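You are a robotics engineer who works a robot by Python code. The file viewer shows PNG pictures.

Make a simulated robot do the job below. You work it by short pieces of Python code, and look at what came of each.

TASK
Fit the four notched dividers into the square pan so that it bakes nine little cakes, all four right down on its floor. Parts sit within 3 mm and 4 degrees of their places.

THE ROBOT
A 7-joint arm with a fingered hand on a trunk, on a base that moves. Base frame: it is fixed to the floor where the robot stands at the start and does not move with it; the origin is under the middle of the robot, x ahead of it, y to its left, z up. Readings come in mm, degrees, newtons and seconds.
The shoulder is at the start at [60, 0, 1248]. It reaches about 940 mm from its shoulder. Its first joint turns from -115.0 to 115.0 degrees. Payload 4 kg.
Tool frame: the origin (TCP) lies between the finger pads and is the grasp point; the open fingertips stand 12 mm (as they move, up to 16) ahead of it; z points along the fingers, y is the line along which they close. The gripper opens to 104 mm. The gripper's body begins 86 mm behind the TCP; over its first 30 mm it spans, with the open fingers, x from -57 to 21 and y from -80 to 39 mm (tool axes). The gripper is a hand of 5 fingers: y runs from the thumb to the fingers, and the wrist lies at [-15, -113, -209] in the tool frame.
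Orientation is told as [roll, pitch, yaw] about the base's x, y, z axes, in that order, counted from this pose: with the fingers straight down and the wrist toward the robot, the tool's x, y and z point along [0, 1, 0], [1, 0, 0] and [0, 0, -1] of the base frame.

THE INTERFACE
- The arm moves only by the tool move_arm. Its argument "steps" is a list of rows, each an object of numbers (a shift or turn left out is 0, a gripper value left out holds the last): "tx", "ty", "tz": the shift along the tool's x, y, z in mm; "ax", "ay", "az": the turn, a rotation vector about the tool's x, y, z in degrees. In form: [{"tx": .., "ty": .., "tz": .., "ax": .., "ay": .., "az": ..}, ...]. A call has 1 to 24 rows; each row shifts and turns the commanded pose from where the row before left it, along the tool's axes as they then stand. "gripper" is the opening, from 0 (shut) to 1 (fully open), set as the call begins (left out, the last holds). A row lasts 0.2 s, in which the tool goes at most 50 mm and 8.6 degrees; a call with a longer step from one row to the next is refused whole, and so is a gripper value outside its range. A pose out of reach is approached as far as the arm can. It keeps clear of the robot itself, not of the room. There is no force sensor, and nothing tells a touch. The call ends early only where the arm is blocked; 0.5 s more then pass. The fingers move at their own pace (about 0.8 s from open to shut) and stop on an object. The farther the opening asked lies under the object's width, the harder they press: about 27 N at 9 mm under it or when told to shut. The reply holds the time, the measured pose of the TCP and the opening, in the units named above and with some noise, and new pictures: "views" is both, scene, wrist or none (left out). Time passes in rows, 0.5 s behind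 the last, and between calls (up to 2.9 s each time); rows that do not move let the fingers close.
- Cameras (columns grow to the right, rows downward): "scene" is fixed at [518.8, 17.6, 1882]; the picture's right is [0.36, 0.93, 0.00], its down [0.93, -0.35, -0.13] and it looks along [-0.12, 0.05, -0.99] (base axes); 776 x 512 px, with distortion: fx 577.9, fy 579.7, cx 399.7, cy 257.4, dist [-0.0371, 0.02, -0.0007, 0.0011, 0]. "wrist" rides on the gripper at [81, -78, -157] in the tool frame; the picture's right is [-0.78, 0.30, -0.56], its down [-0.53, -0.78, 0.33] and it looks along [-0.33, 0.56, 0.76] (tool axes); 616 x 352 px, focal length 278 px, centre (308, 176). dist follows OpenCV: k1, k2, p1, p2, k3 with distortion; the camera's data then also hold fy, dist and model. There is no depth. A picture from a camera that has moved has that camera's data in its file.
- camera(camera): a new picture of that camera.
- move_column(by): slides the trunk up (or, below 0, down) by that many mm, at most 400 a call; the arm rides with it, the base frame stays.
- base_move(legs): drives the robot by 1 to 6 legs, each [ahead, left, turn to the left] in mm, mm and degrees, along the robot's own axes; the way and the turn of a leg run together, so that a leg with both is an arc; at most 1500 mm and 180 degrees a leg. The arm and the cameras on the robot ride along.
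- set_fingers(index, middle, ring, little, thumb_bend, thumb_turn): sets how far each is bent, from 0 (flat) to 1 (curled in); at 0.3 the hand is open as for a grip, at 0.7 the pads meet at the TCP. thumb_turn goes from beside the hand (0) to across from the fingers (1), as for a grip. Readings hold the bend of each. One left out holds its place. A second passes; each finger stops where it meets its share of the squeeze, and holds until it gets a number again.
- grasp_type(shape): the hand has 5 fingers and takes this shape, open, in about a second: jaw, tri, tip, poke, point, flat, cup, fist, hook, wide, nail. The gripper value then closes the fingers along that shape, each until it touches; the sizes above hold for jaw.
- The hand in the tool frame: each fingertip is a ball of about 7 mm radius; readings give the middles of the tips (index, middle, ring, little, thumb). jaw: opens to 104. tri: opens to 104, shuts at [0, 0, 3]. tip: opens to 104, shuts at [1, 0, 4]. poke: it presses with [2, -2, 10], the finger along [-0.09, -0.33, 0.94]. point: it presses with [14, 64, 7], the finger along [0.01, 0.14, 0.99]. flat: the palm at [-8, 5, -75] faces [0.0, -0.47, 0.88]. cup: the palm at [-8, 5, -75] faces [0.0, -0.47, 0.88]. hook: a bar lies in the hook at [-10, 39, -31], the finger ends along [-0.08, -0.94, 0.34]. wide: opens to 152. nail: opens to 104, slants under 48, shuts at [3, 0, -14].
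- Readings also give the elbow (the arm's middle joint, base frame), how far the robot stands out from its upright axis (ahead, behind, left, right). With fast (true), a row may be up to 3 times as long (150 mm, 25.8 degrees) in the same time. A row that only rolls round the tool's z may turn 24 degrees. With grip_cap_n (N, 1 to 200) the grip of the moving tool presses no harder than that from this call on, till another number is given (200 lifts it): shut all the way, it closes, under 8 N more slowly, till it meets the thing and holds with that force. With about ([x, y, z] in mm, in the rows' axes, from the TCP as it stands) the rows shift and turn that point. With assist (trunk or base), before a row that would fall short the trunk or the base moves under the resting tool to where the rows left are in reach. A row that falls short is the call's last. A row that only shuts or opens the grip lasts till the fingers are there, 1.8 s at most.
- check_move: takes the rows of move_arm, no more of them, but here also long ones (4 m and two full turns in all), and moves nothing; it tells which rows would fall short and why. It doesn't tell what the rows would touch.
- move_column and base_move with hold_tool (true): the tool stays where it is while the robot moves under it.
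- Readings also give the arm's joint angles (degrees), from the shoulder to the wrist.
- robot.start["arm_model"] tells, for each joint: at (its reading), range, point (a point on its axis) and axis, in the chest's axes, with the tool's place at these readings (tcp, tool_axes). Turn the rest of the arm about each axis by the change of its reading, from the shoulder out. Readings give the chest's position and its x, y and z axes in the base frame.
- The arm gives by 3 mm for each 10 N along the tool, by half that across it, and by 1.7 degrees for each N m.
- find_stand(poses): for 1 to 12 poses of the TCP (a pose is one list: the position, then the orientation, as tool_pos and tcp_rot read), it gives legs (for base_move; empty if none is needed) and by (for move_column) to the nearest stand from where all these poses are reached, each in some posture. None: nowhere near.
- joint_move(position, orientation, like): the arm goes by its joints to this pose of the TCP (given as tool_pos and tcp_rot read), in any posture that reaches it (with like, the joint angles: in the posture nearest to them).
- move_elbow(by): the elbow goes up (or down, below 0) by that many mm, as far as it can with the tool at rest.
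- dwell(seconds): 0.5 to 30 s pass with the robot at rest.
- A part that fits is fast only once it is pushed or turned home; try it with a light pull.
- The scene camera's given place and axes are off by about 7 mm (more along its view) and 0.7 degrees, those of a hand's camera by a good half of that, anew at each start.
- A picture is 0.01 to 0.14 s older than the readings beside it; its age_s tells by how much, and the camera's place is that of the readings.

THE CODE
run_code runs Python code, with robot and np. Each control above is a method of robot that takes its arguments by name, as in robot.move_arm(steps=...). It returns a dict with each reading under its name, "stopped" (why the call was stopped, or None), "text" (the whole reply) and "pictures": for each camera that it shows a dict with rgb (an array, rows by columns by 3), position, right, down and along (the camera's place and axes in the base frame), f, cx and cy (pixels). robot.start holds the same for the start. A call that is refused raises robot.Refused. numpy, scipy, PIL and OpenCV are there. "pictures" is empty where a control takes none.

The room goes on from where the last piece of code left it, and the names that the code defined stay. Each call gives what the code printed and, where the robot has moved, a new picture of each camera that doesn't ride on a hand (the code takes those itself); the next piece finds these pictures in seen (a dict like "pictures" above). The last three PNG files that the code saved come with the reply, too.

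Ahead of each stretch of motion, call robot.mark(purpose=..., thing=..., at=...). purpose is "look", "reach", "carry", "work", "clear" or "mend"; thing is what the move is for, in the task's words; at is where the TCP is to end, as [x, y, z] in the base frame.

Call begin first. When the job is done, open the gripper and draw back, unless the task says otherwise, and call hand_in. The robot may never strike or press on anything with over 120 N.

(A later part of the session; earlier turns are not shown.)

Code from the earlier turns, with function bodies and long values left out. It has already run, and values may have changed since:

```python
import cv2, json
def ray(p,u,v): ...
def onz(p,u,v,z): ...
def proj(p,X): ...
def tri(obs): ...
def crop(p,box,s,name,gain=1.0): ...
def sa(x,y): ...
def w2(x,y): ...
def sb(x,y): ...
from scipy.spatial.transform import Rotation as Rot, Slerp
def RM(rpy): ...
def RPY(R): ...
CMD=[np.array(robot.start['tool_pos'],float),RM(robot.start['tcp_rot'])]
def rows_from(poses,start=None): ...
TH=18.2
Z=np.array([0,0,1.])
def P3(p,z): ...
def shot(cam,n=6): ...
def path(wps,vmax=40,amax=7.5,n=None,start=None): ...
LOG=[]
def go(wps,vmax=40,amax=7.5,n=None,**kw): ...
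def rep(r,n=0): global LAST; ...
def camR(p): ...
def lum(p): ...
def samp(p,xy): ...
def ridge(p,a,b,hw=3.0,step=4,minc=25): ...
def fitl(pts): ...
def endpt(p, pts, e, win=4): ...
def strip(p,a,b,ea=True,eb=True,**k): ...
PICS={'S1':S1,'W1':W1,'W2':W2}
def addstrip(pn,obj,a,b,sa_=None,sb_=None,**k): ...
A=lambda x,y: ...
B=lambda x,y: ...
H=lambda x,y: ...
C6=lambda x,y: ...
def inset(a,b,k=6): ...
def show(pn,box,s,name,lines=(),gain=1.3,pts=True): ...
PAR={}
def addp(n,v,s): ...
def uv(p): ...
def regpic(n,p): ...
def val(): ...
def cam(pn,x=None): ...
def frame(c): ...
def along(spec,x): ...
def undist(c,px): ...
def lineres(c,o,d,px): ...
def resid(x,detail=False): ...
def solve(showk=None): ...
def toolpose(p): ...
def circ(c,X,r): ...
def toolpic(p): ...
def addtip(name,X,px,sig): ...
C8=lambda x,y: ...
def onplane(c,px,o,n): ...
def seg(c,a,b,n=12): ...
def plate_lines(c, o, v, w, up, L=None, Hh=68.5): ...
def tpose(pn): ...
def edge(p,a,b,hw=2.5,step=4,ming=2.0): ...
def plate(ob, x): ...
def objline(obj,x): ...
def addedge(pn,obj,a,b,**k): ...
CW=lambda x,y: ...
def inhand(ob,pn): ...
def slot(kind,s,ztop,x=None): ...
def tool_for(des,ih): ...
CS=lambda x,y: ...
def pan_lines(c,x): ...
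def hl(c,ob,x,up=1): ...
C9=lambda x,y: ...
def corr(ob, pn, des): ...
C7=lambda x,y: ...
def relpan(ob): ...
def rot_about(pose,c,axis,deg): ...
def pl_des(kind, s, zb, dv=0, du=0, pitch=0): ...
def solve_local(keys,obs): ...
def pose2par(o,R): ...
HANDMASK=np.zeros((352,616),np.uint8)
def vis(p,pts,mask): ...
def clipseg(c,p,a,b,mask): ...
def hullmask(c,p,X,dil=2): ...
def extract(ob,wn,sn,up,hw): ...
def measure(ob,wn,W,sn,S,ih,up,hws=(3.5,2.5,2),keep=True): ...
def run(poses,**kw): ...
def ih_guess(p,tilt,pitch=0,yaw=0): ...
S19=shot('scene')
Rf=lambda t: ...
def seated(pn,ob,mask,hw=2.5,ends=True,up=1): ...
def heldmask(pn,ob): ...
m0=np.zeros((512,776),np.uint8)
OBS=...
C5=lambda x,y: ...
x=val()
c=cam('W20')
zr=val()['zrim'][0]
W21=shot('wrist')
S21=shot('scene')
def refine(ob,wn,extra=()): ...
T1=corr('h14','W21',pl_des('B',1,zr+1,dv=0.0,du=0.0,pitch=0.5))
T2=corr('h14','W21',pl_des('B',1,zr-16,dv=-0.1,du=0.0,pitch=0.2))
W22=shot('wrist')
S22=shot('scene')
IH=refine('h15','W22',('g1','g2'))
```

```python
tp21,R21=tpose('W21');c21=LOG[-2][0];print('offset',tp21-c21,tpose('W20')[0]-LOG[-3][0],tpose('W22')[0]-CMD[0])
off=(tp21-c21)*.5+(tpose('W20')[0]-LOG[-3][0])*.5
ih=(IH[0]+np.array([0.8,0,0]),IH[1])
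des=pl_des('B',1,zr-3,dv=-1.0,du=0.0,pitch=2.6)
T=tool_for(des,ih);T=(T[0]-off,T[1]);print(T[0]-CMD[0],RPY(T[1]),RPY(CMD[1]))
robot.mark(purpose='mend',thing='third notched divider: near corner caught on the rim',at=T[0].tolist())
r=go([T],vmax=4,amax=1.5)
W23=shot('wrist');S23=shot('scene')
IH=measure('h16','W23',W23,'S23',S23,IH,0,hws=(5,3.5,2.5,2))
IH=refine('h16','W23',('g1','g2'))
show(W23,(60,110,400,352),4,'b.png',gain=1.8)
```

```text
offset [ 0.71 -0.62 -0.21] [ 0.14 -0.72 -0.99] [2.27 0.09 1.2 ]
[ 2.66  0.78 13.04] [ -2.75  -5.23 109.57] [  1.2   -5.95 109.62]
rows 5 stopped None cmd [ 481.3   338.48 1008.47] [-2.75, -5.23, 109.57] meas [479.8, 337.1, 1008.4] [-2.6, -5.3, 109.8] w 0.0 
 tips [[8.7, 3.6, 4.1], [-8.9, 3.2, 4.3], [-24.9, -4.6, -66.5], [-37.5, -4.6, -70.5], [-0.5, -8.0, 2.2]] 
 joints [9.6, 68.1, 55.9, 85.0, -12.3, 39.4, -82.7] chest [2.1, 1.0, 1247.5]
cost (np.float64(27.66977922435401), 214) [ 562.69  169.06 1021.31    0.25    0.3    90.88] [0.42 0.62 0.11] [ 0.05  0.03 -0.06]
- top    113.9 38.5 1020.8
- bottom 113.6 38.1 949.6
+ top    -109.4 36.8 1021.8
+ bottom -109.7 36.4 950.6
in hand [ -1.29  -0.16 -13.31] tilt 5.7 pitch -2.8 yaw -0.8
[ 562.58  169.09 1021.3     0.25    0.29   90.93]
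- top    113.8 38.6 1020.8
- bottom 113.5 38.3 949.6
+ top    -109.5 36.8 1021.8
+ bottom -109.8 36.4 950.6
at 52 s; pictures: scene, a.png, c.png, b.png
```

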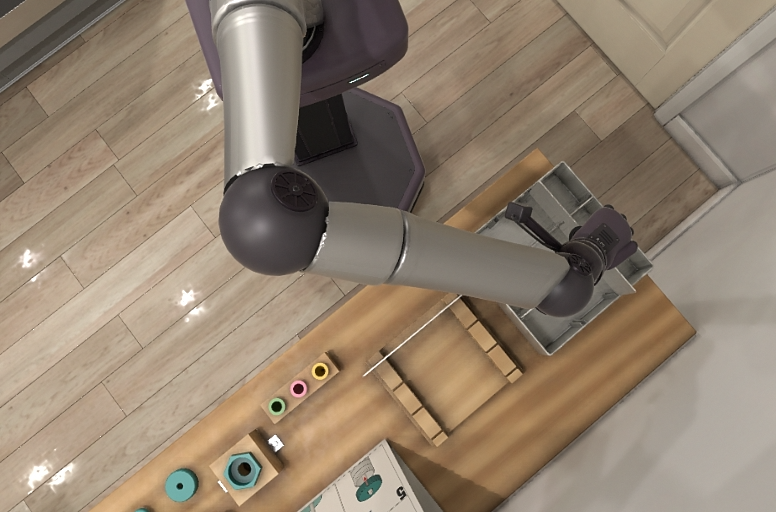

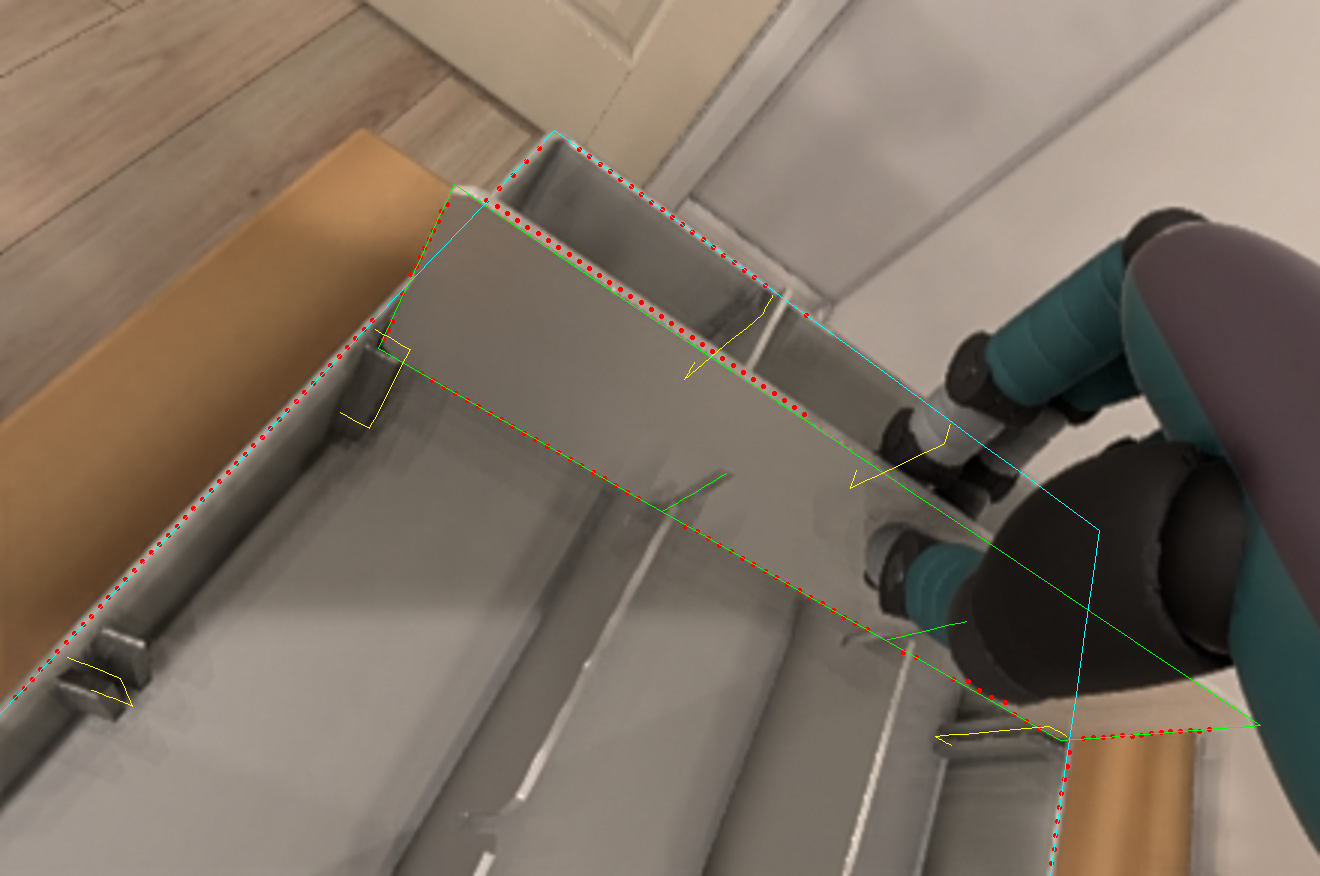

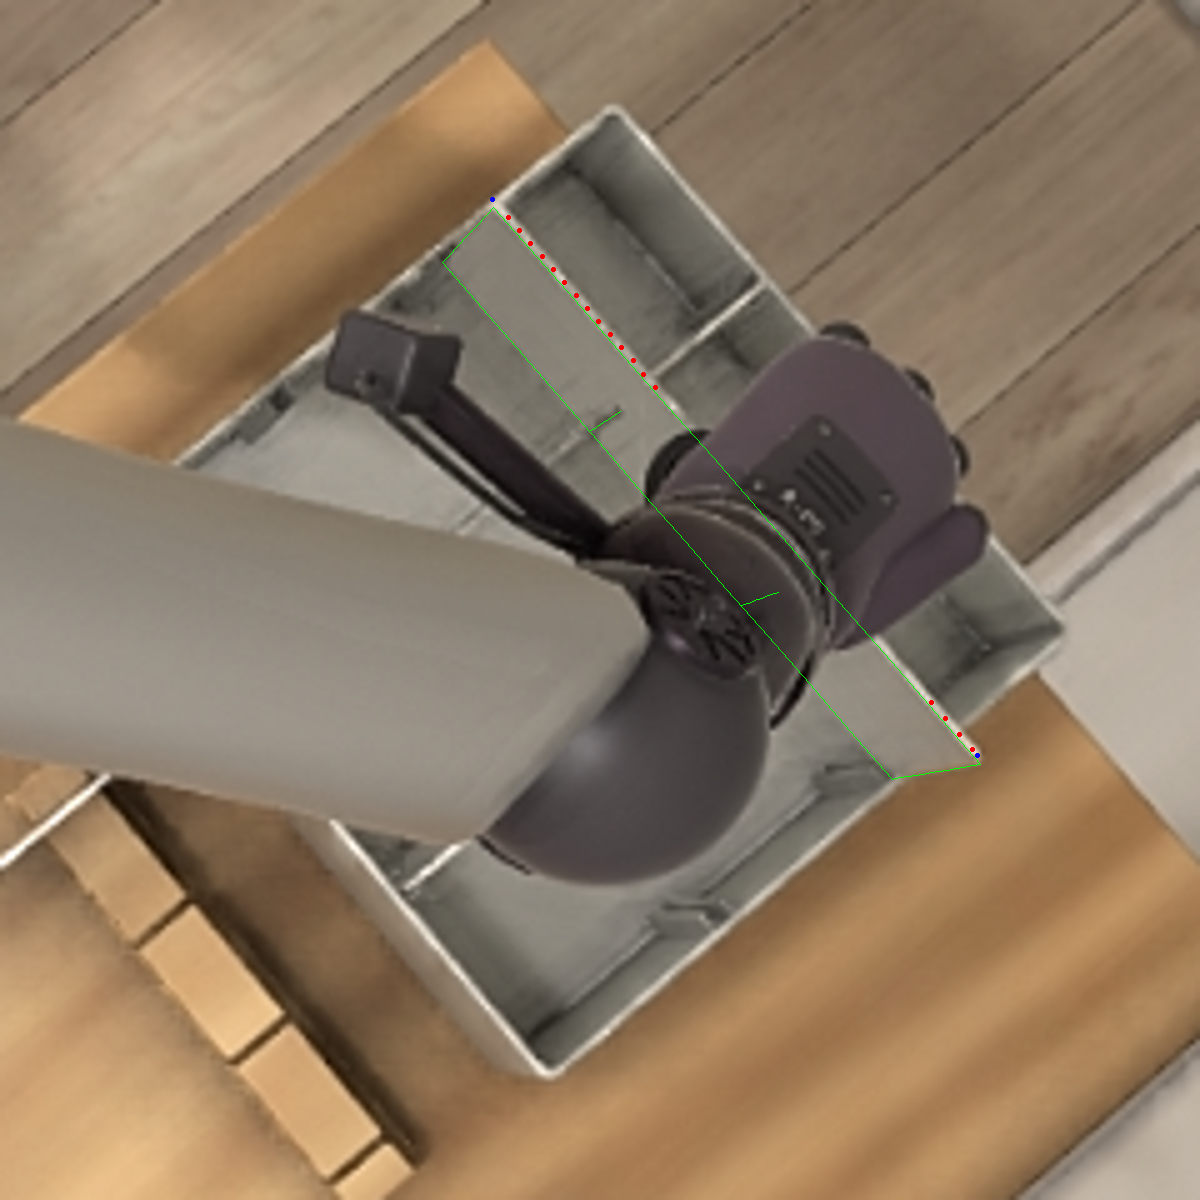

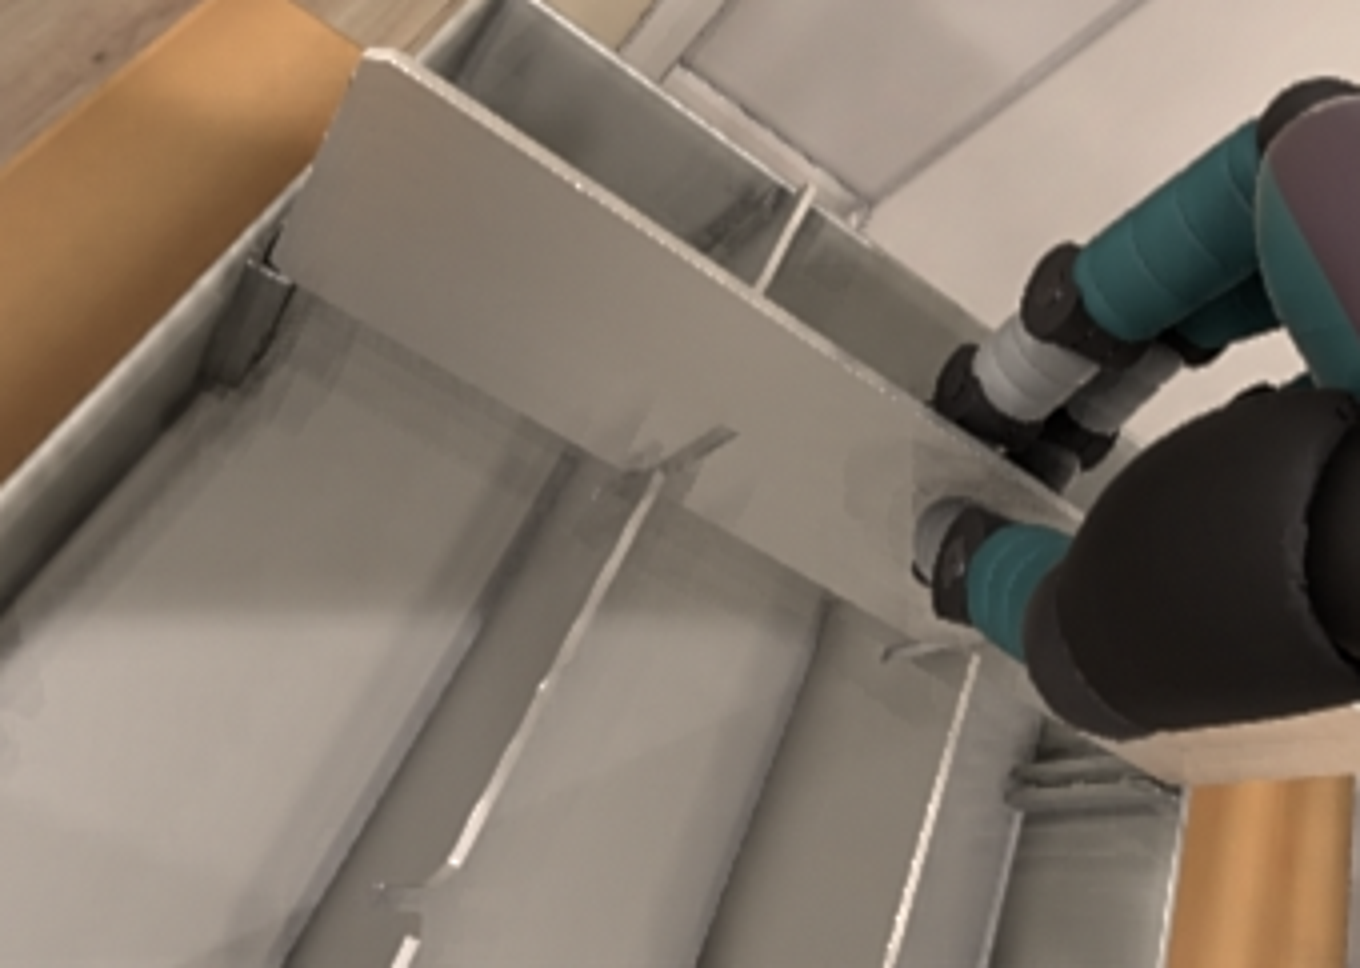

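```python
T1=corr('h16','W23',pl_des('B',1,946,dv=-1.3,du=0.0,pitch=0.1))
T2=corr('h16','W23',pl_des('B',1,934,dv=-0.2,du=0.1,pitch=0.0));print(T1[0]-CMD[0],T2[0]-CMD[0])
robot.mark(purpose='carry',thing='third notched divider (notches down) down the left cross guides',at=(T2[0]-Z*40).tolist())
r=go([T1,T2],vmax=4.5)
W24=shot('wrist');S24=shot('scene')
IH=measure('h17','W24',W24,'S24',S24,IH,0)
IH=refine('h17','W24',('g1','g2'))
```

```text
[-0.63 -0.2  -4.05] [ -1.8   -0.49 -16.05]
rows 5 stopped None cmd [479.5  337.98 992.42] [-3.01, -5.52, 109.12] meas [478.6, 337.4, 991.8] [-2.7, -5.7, 109.1] w 0.0 
 tips [[8.7, 3.6, 4.1], [-8.9, 3.2, 4.3], [-24.9, -4.6, -66.5], [-37.5, -4.6, -70.5], [-0.3, -8.0, 1.7]] 
 joints [9.6, 69.9, 55.3, 85.4, -12.8, 37.4, -83.5] chest [2.3, 1.1, 1247.5]
cost (np.float64(17.38010393415216), 218) [ 561.65  169.2  1005.24   -0.72   -0.36   90.28] [ 0.28 -0.15 -0.3 ] [ 0.06  0.01 -0.03]
- top    112.9 37.5 1006.6
- bottom 113.7 37.9 935.4
+ top    -110.4 38.1 1003.8
+ bottom -109.5 38.6 932.6
in hand [ -1.04  -0.26 -13.29] tilt 5.6 pitch -2.1 yaw -0.8
[ 561.56  169.26 1005.23   -0.71   -0.36   90.35]
- top    112.8 37.7 1006.6
- bottom 113.6 38.1 935.4
+ top    -110.5 38.1 1003.9
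+ bottom -109.6 38.5 932.6
at 53 s; pictures: scene, a.png, c.png
```

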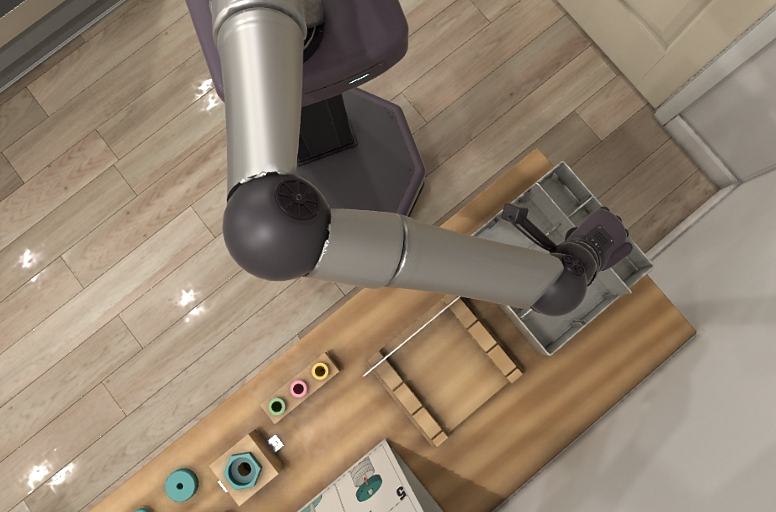

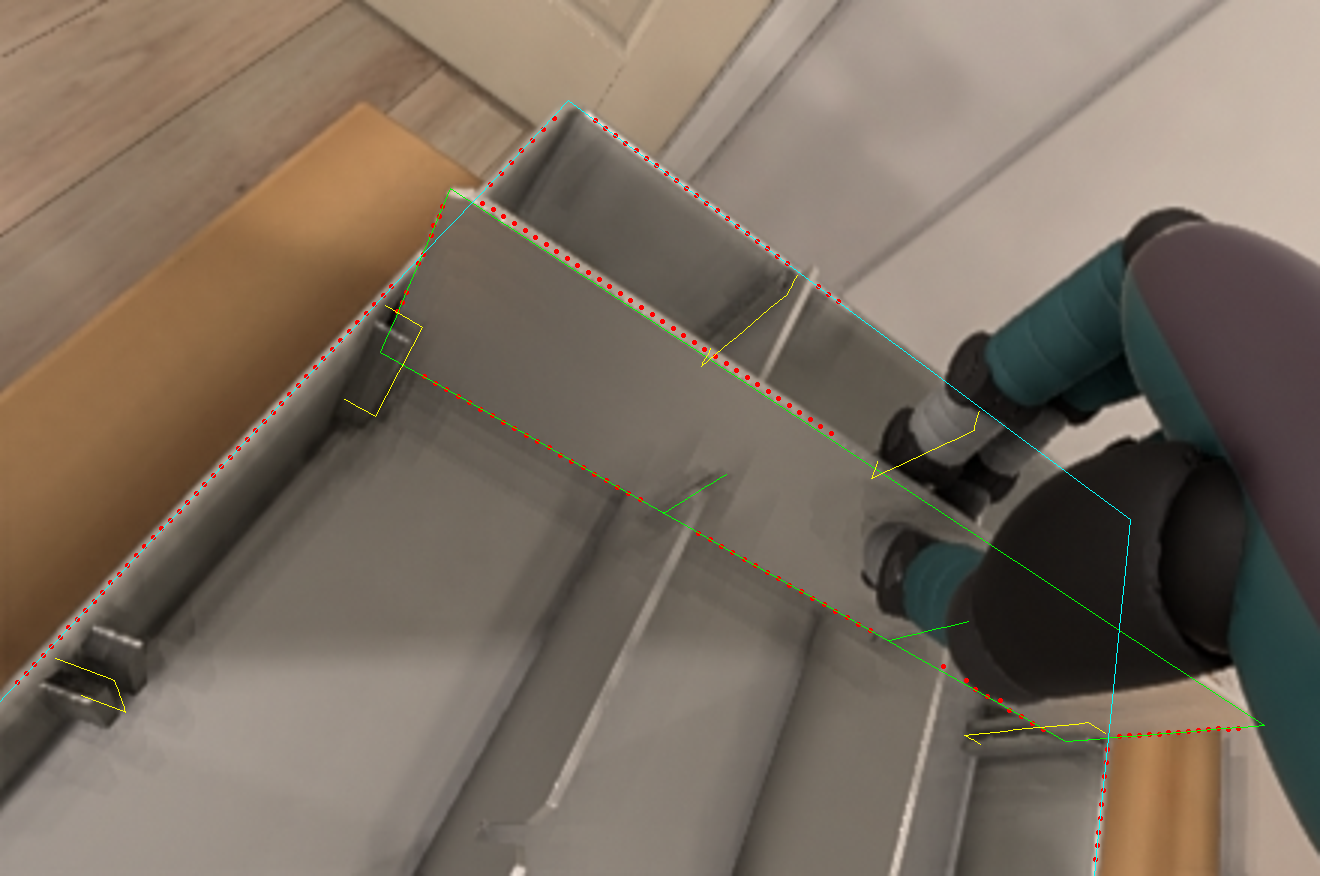

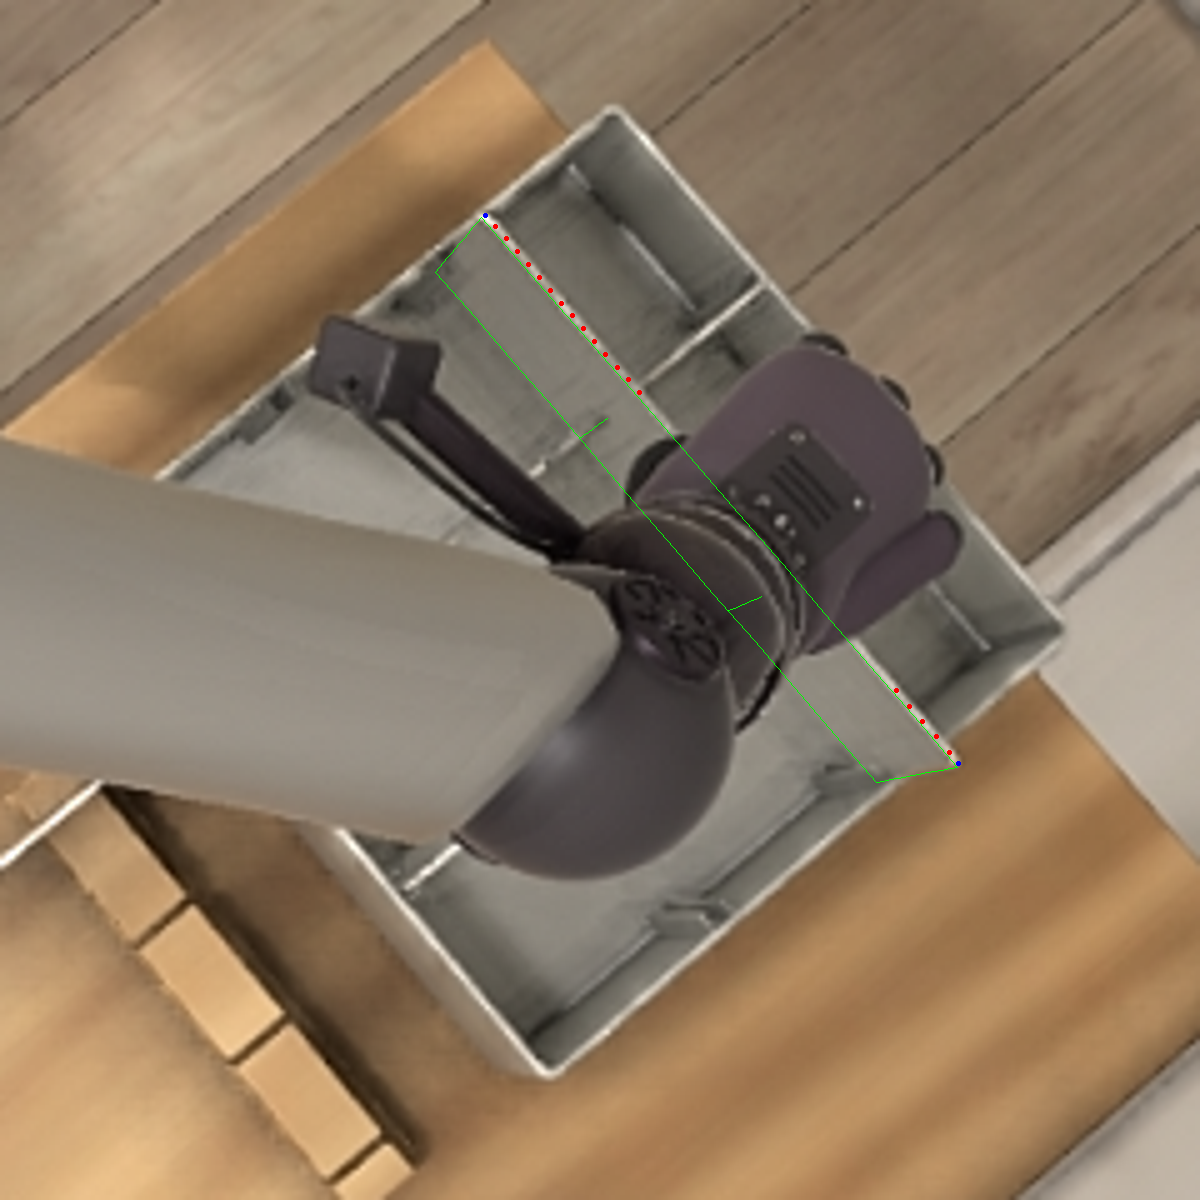

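```python
T1=corr('h17','W24',pl_des('B',1,932,dv=-0.6,du=0.1,pitch=0.0))
T2=corr('h17','W24',pl_des('B',1,914,dv=-0.5,du=0.1,pitch=0.0));print(T1[0]-CMD[0],T2[0]-CMD[0])
r=go([T1,T2],vmax=4.5)
W25=shot('wrist');S25=shot('scene')
IH=measure('h18','W25',W25,'S25',S25,IH,0)
IH=refine('h18','W25',('g1','g2'))
```

```text
[-0.58 -0.41 -2.  ] [ -0.68  -0.45 -20.  ]
rows 6 stopped None cmd [478.83 337.54 972.42] [-2.29, -5.17, 109.15] meas [478.8, 338.2, 973.5] [-2.4, -5.3, 109.2] w 0.0 
 tips [[8.7, 3.6, 4.1], [-8.9, 3.2, 4.3], [-24.9, -4.6, -66.5], [-37.5, -4.6, -70.5], [-0.3, -8.0, 1.7]] 
 joints [8.8, 71.9, 54.1, 84.6, -13.4, 36.6, -84.1] chest [2.3, 1.1, 1247.5]
cost (np.float64(19.19835951708617), 208) [561.   169.28 985.43  -1.07   0.02  90.35] [ 0.62 -0.22 -0.71] [0.16 0.06 0.08]
- top    112.2 37.7 987.5
- bottom 113.5 37.7 916.3
+ top    -111.1 38.1 983.3
+ bottom -109.7 38.1 912.1
in hand [ -0.66  -0.04 -12.86] tilt 5.6 pitch -1.3 yaw -0.7
[560.89 169.56 985.53  -0.91  -0.13  90.6 ]
- top    112.1 38.5 987.3
- bottom 113.2 38.6 916.1
+ top    -111.2 37.9 983.8
+ bottom -110.1 38.1 912.5
at 55 s; pictures: scene, a.png, c.png
```

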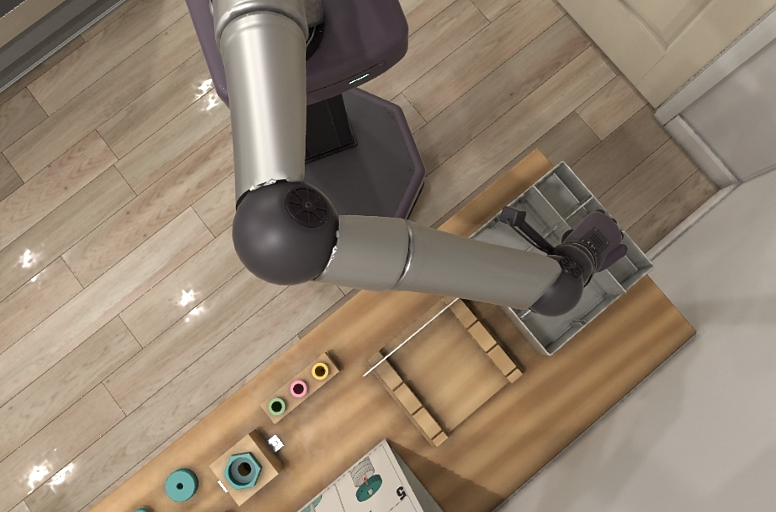

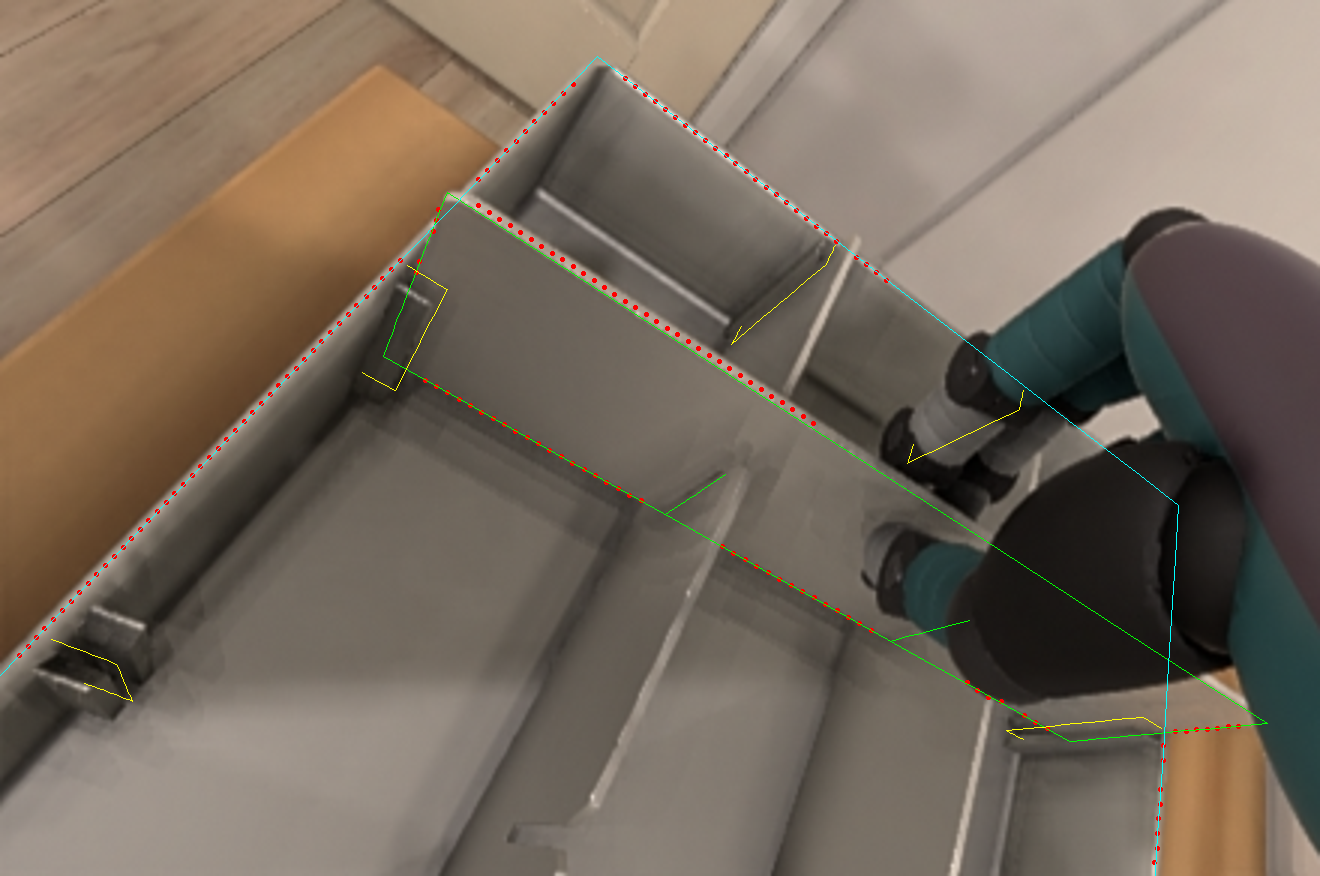

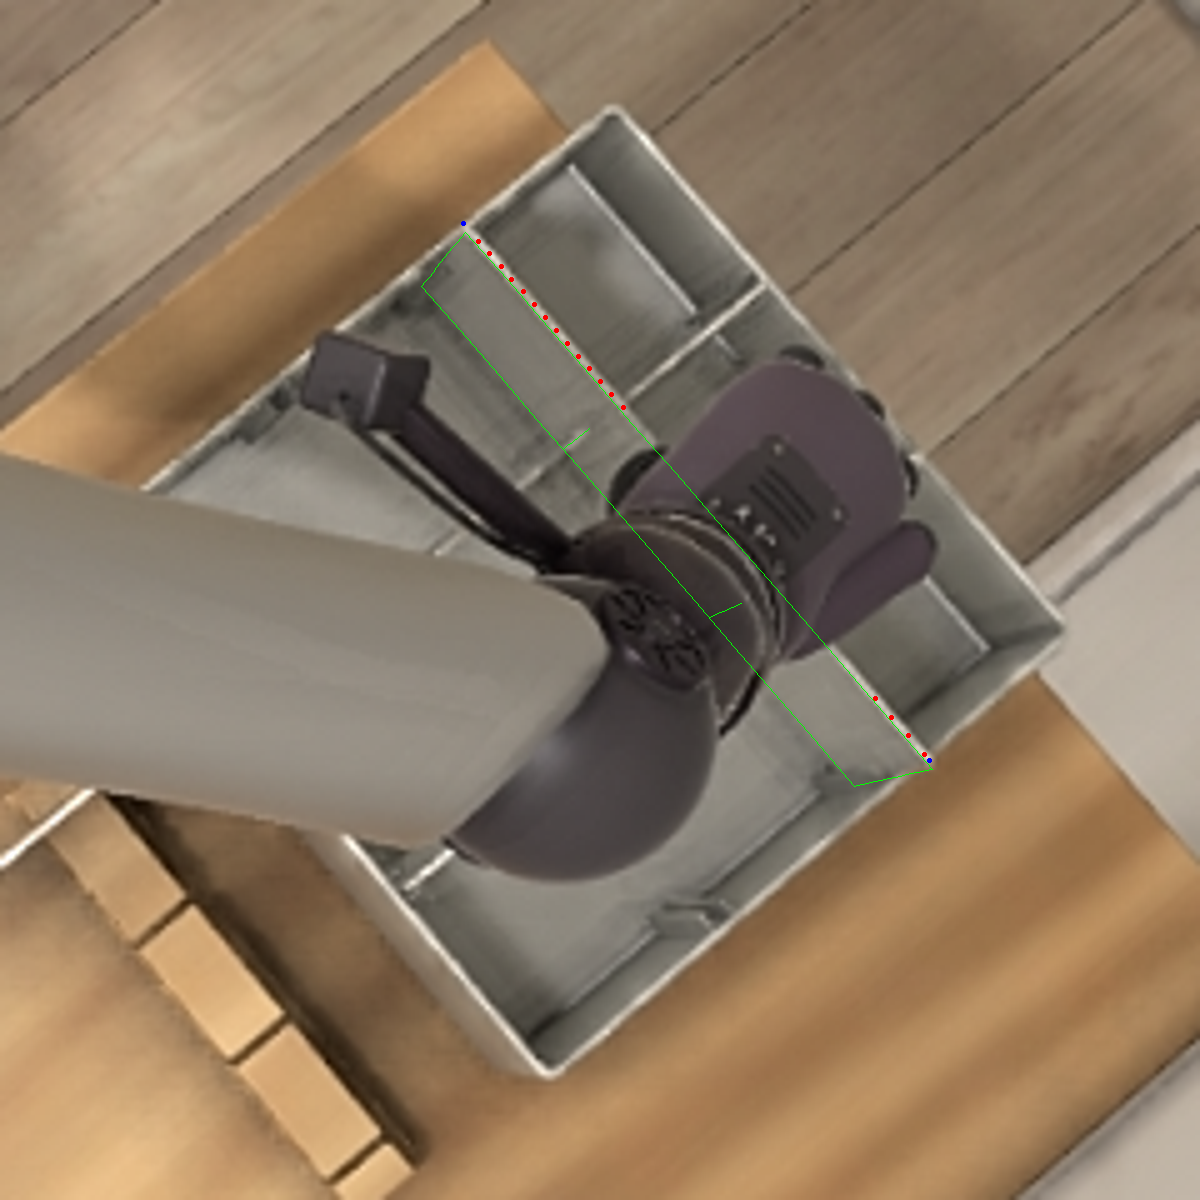

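```python
T=corr('h18','W25',pl_des('B',1,893.5,dv=-0.4,du=0.3,pitch=0.1));print(T[0]-CMD[0])
r=go([T],vmax=6)
W26=shot('wrist');S26=shot('scene')
IH=measure('h19','W26',W26,'S26',S26,IH,0)
IH=refine('h19','W26',('g1','g2'))
show(W26,(60,90,400,352),4,'b.png',gain=1.8)
```

```text
[ -0.06  -0.29 -20.79]
rows 5 stopped None cmd [478.76 337.25 951.63] [-1.28, -5.04, 108.91] meas [479.0, 337.3, 952.0] [-1.6, -5.1, 109.1] w 0.0 
 tips [[8.7, 3.6, 4.1], [-8.9, 3.2, 4.3], [-24.9, -4.6, -66.5], [-37.5, -4.6, -70.5], [-0.3, -8.0, 1.7]] 
 joints [7.9, 74.4, 53.0, 83.1, -13.9, 36.2, -84.8] chest [2.3, 1.1, 1247.5]
cost (np.float64(17.611065320285697), 188) [560.21 169.09 965.45  -0.33   0.03  90.18] [-0.29  0.07 -1.89] [ 0.07 -0.09 -0.05]
- top    111.4 37.2 966.1
- bottom 111.8 37.1 894.9
+ top    -111.9 38.2 964.8
+ bottom -111.5 38.2 893.6
in hand [  0.01  -0.47 -13.61] tilt 5.2 pitch -1.2 yaw -0.9
[560.31 168.41 967.46  -1.02  -0.38  90.  ]
- top    111.5 36.1 969.4
- bottom 112.8 36.6 898.2
+ top    -111.8 37.9 965.5
+ bottom -110.5 38.4 894.3
at 56 s; pictures: scene, a.png, c.png, b.png
```

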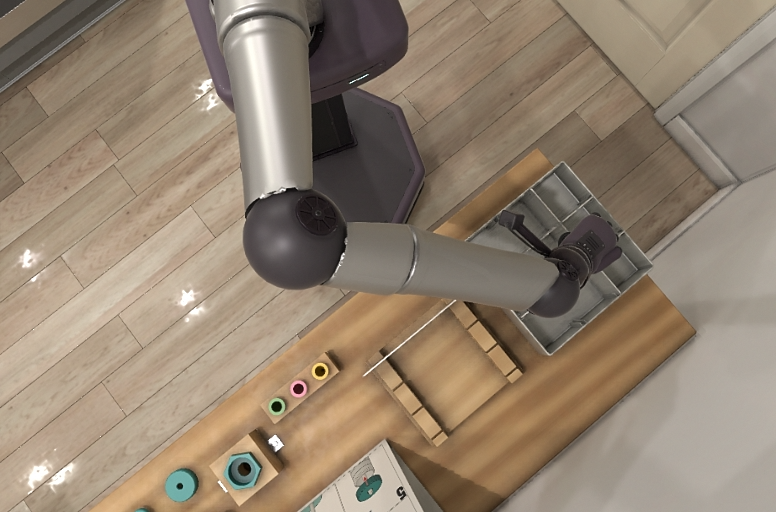

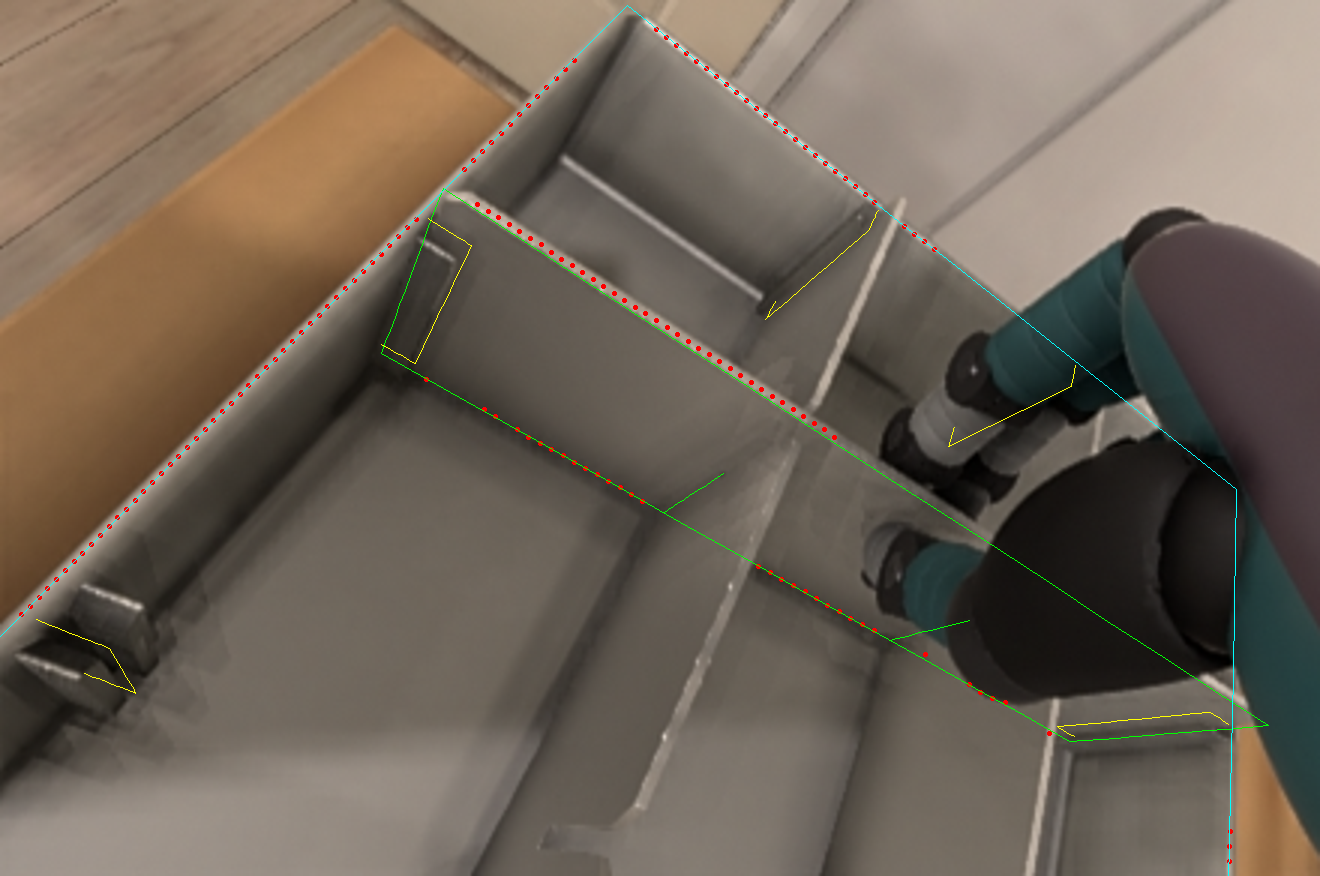

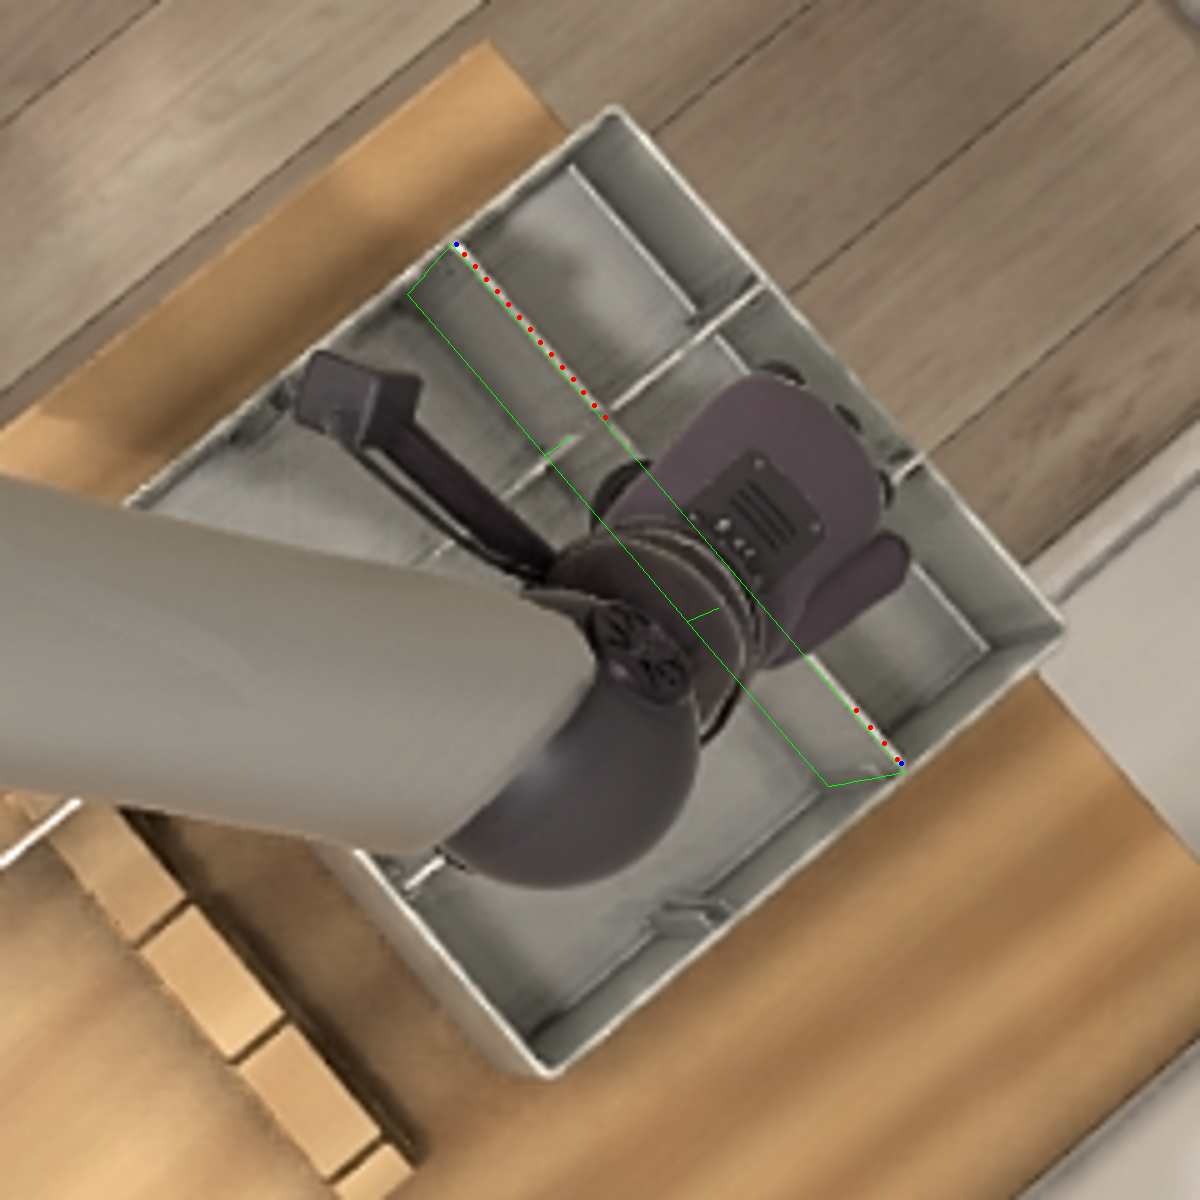

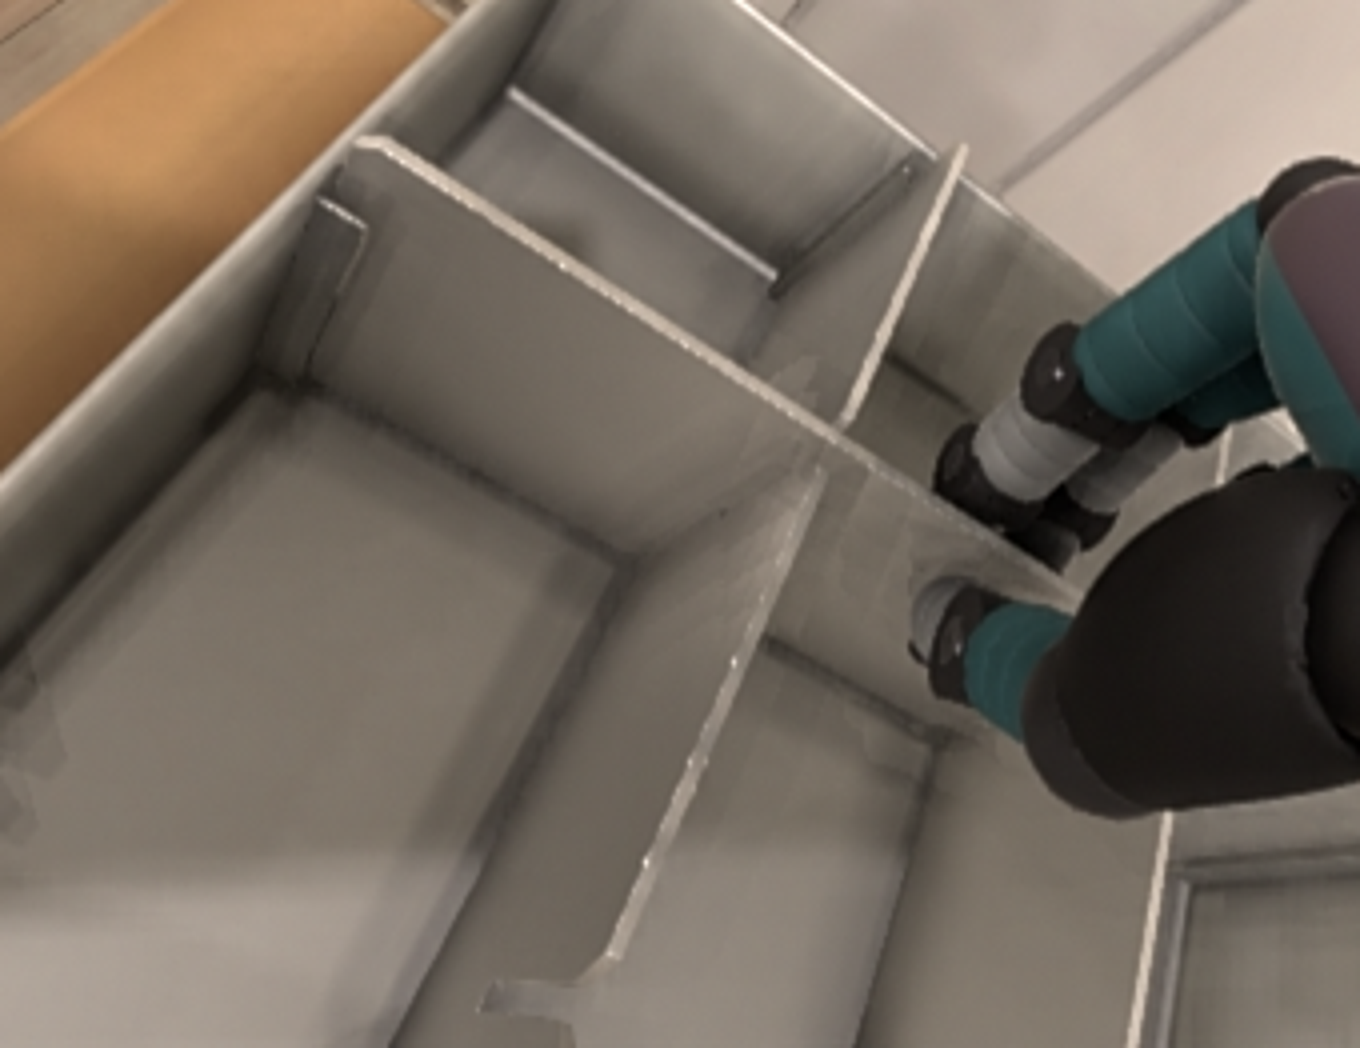

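```python
robot.mark(purpose='clear',thing='third notched divider',at=(CMD[0]+Z*50).tolist())
r=run([(CMD[0].copy(),CMD[1])],gripper=0.2)
W27=shot('wrist');S27=shot('scene')
show(W27,(60,90,400,352),4,'b.png',gain=1.8)
regpic('W27',W27)
x=val();o,u,v=frame(x['d1']);G1=o+Z*(x['ztop'][0]-13.);RA=RM([0,0,TH+x['d1'][2]]);print(G1,x['d1'])
p0=CMD[0].copy();Rb=CMD[1];sl=Slerp([0,1],Rot.from_matrix([Rb,RA]));Rf=lambda t:sl(t).as_matrix()
wps=[(p0+Z*38,Rb),(P3(p0*.8+G1*.2,1015),Rf(.2)),(P3(p0*.15+G1*.85,1015),Rf(.9)),(G1+Z*36,RA),(G1,RA)]
poses,rows=path(wps,vmax=28,amax=7.5);print(len(rows));ck=robot.check_move(steps=rows);print(ck['text'])
assert 'every row is in reach' in ck['text']
robot.mark(purpose='reach',thing='fourth notched divider (notches down)',at=G1.tolist())
r=go(wps,vmax=28,amax=7.5)
W28=shot('wrist');S28=shot('scene')
c=cam(W28);show(W28,(0,60,440,352),3,'a.png',hl(c,'d1',x,0),gain=1.7)
tp,R=toolpose(W28);print(R.T@(o+Z*x['ztop'][0]-tp))
crop(S28,(440,140,680,380),5,'c.png',1.2)
```

```text
rows 1 stopped None cmd [478.76 337.25 951.63] [-1.28, -5.04, 108.91] meas [478.7, 337.4, 951.8] [-1.6, -5.1, 109.1] w 21.3 
 tips [[9.3, 18.4, 3.7], [-8.8, 17.9, 4.7], [-24.2, -6.6, -57.3], [-35.8, -7.4, -62.6], [0.0, -17.9, 2.8]] 
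 joints [7.9, 74.4, 52.9, 83.1, -13.9, 36.2, -84.7] chest [2.2, 1.0, 1247.5]
[524.99  43.78 955.73] [ 512.4  -122.38    0.37]
18
every row is in reach
fingertips at the last pose, as now bent (base frame): [[539.0, 58.0, 952.0], [545.0, 41.0, 952.0], [527.0, 18.0, 1013.0], [529.0, 7.0, 1018.0], [508.0, 38.0, 953.0]]
rows 18 stopped None cmd [524.99  43.78 955.73] [0.0, 0.0, 18.57] meas [524.4, 43.6, 956.6] [-0.1, -0.1, 18.5] w 21.3 
 tips [[9.3, 18.4, 3.7], [-8.8, 17.9, 4.7], [-25.0, -7.1, -55.4], [-35.8, -7.4, -62.6], [0.0, -17.9, 2.8]] 
 joints [26.9, 49.9, 30.0, 116.4, 14.5, -15.9, -46.9] chest [1.2, 0.6, 1247.9]
[ -0.38   0.22 -13.75]
at 62 s; pictures: scene, b.png, a.png, c.png
```

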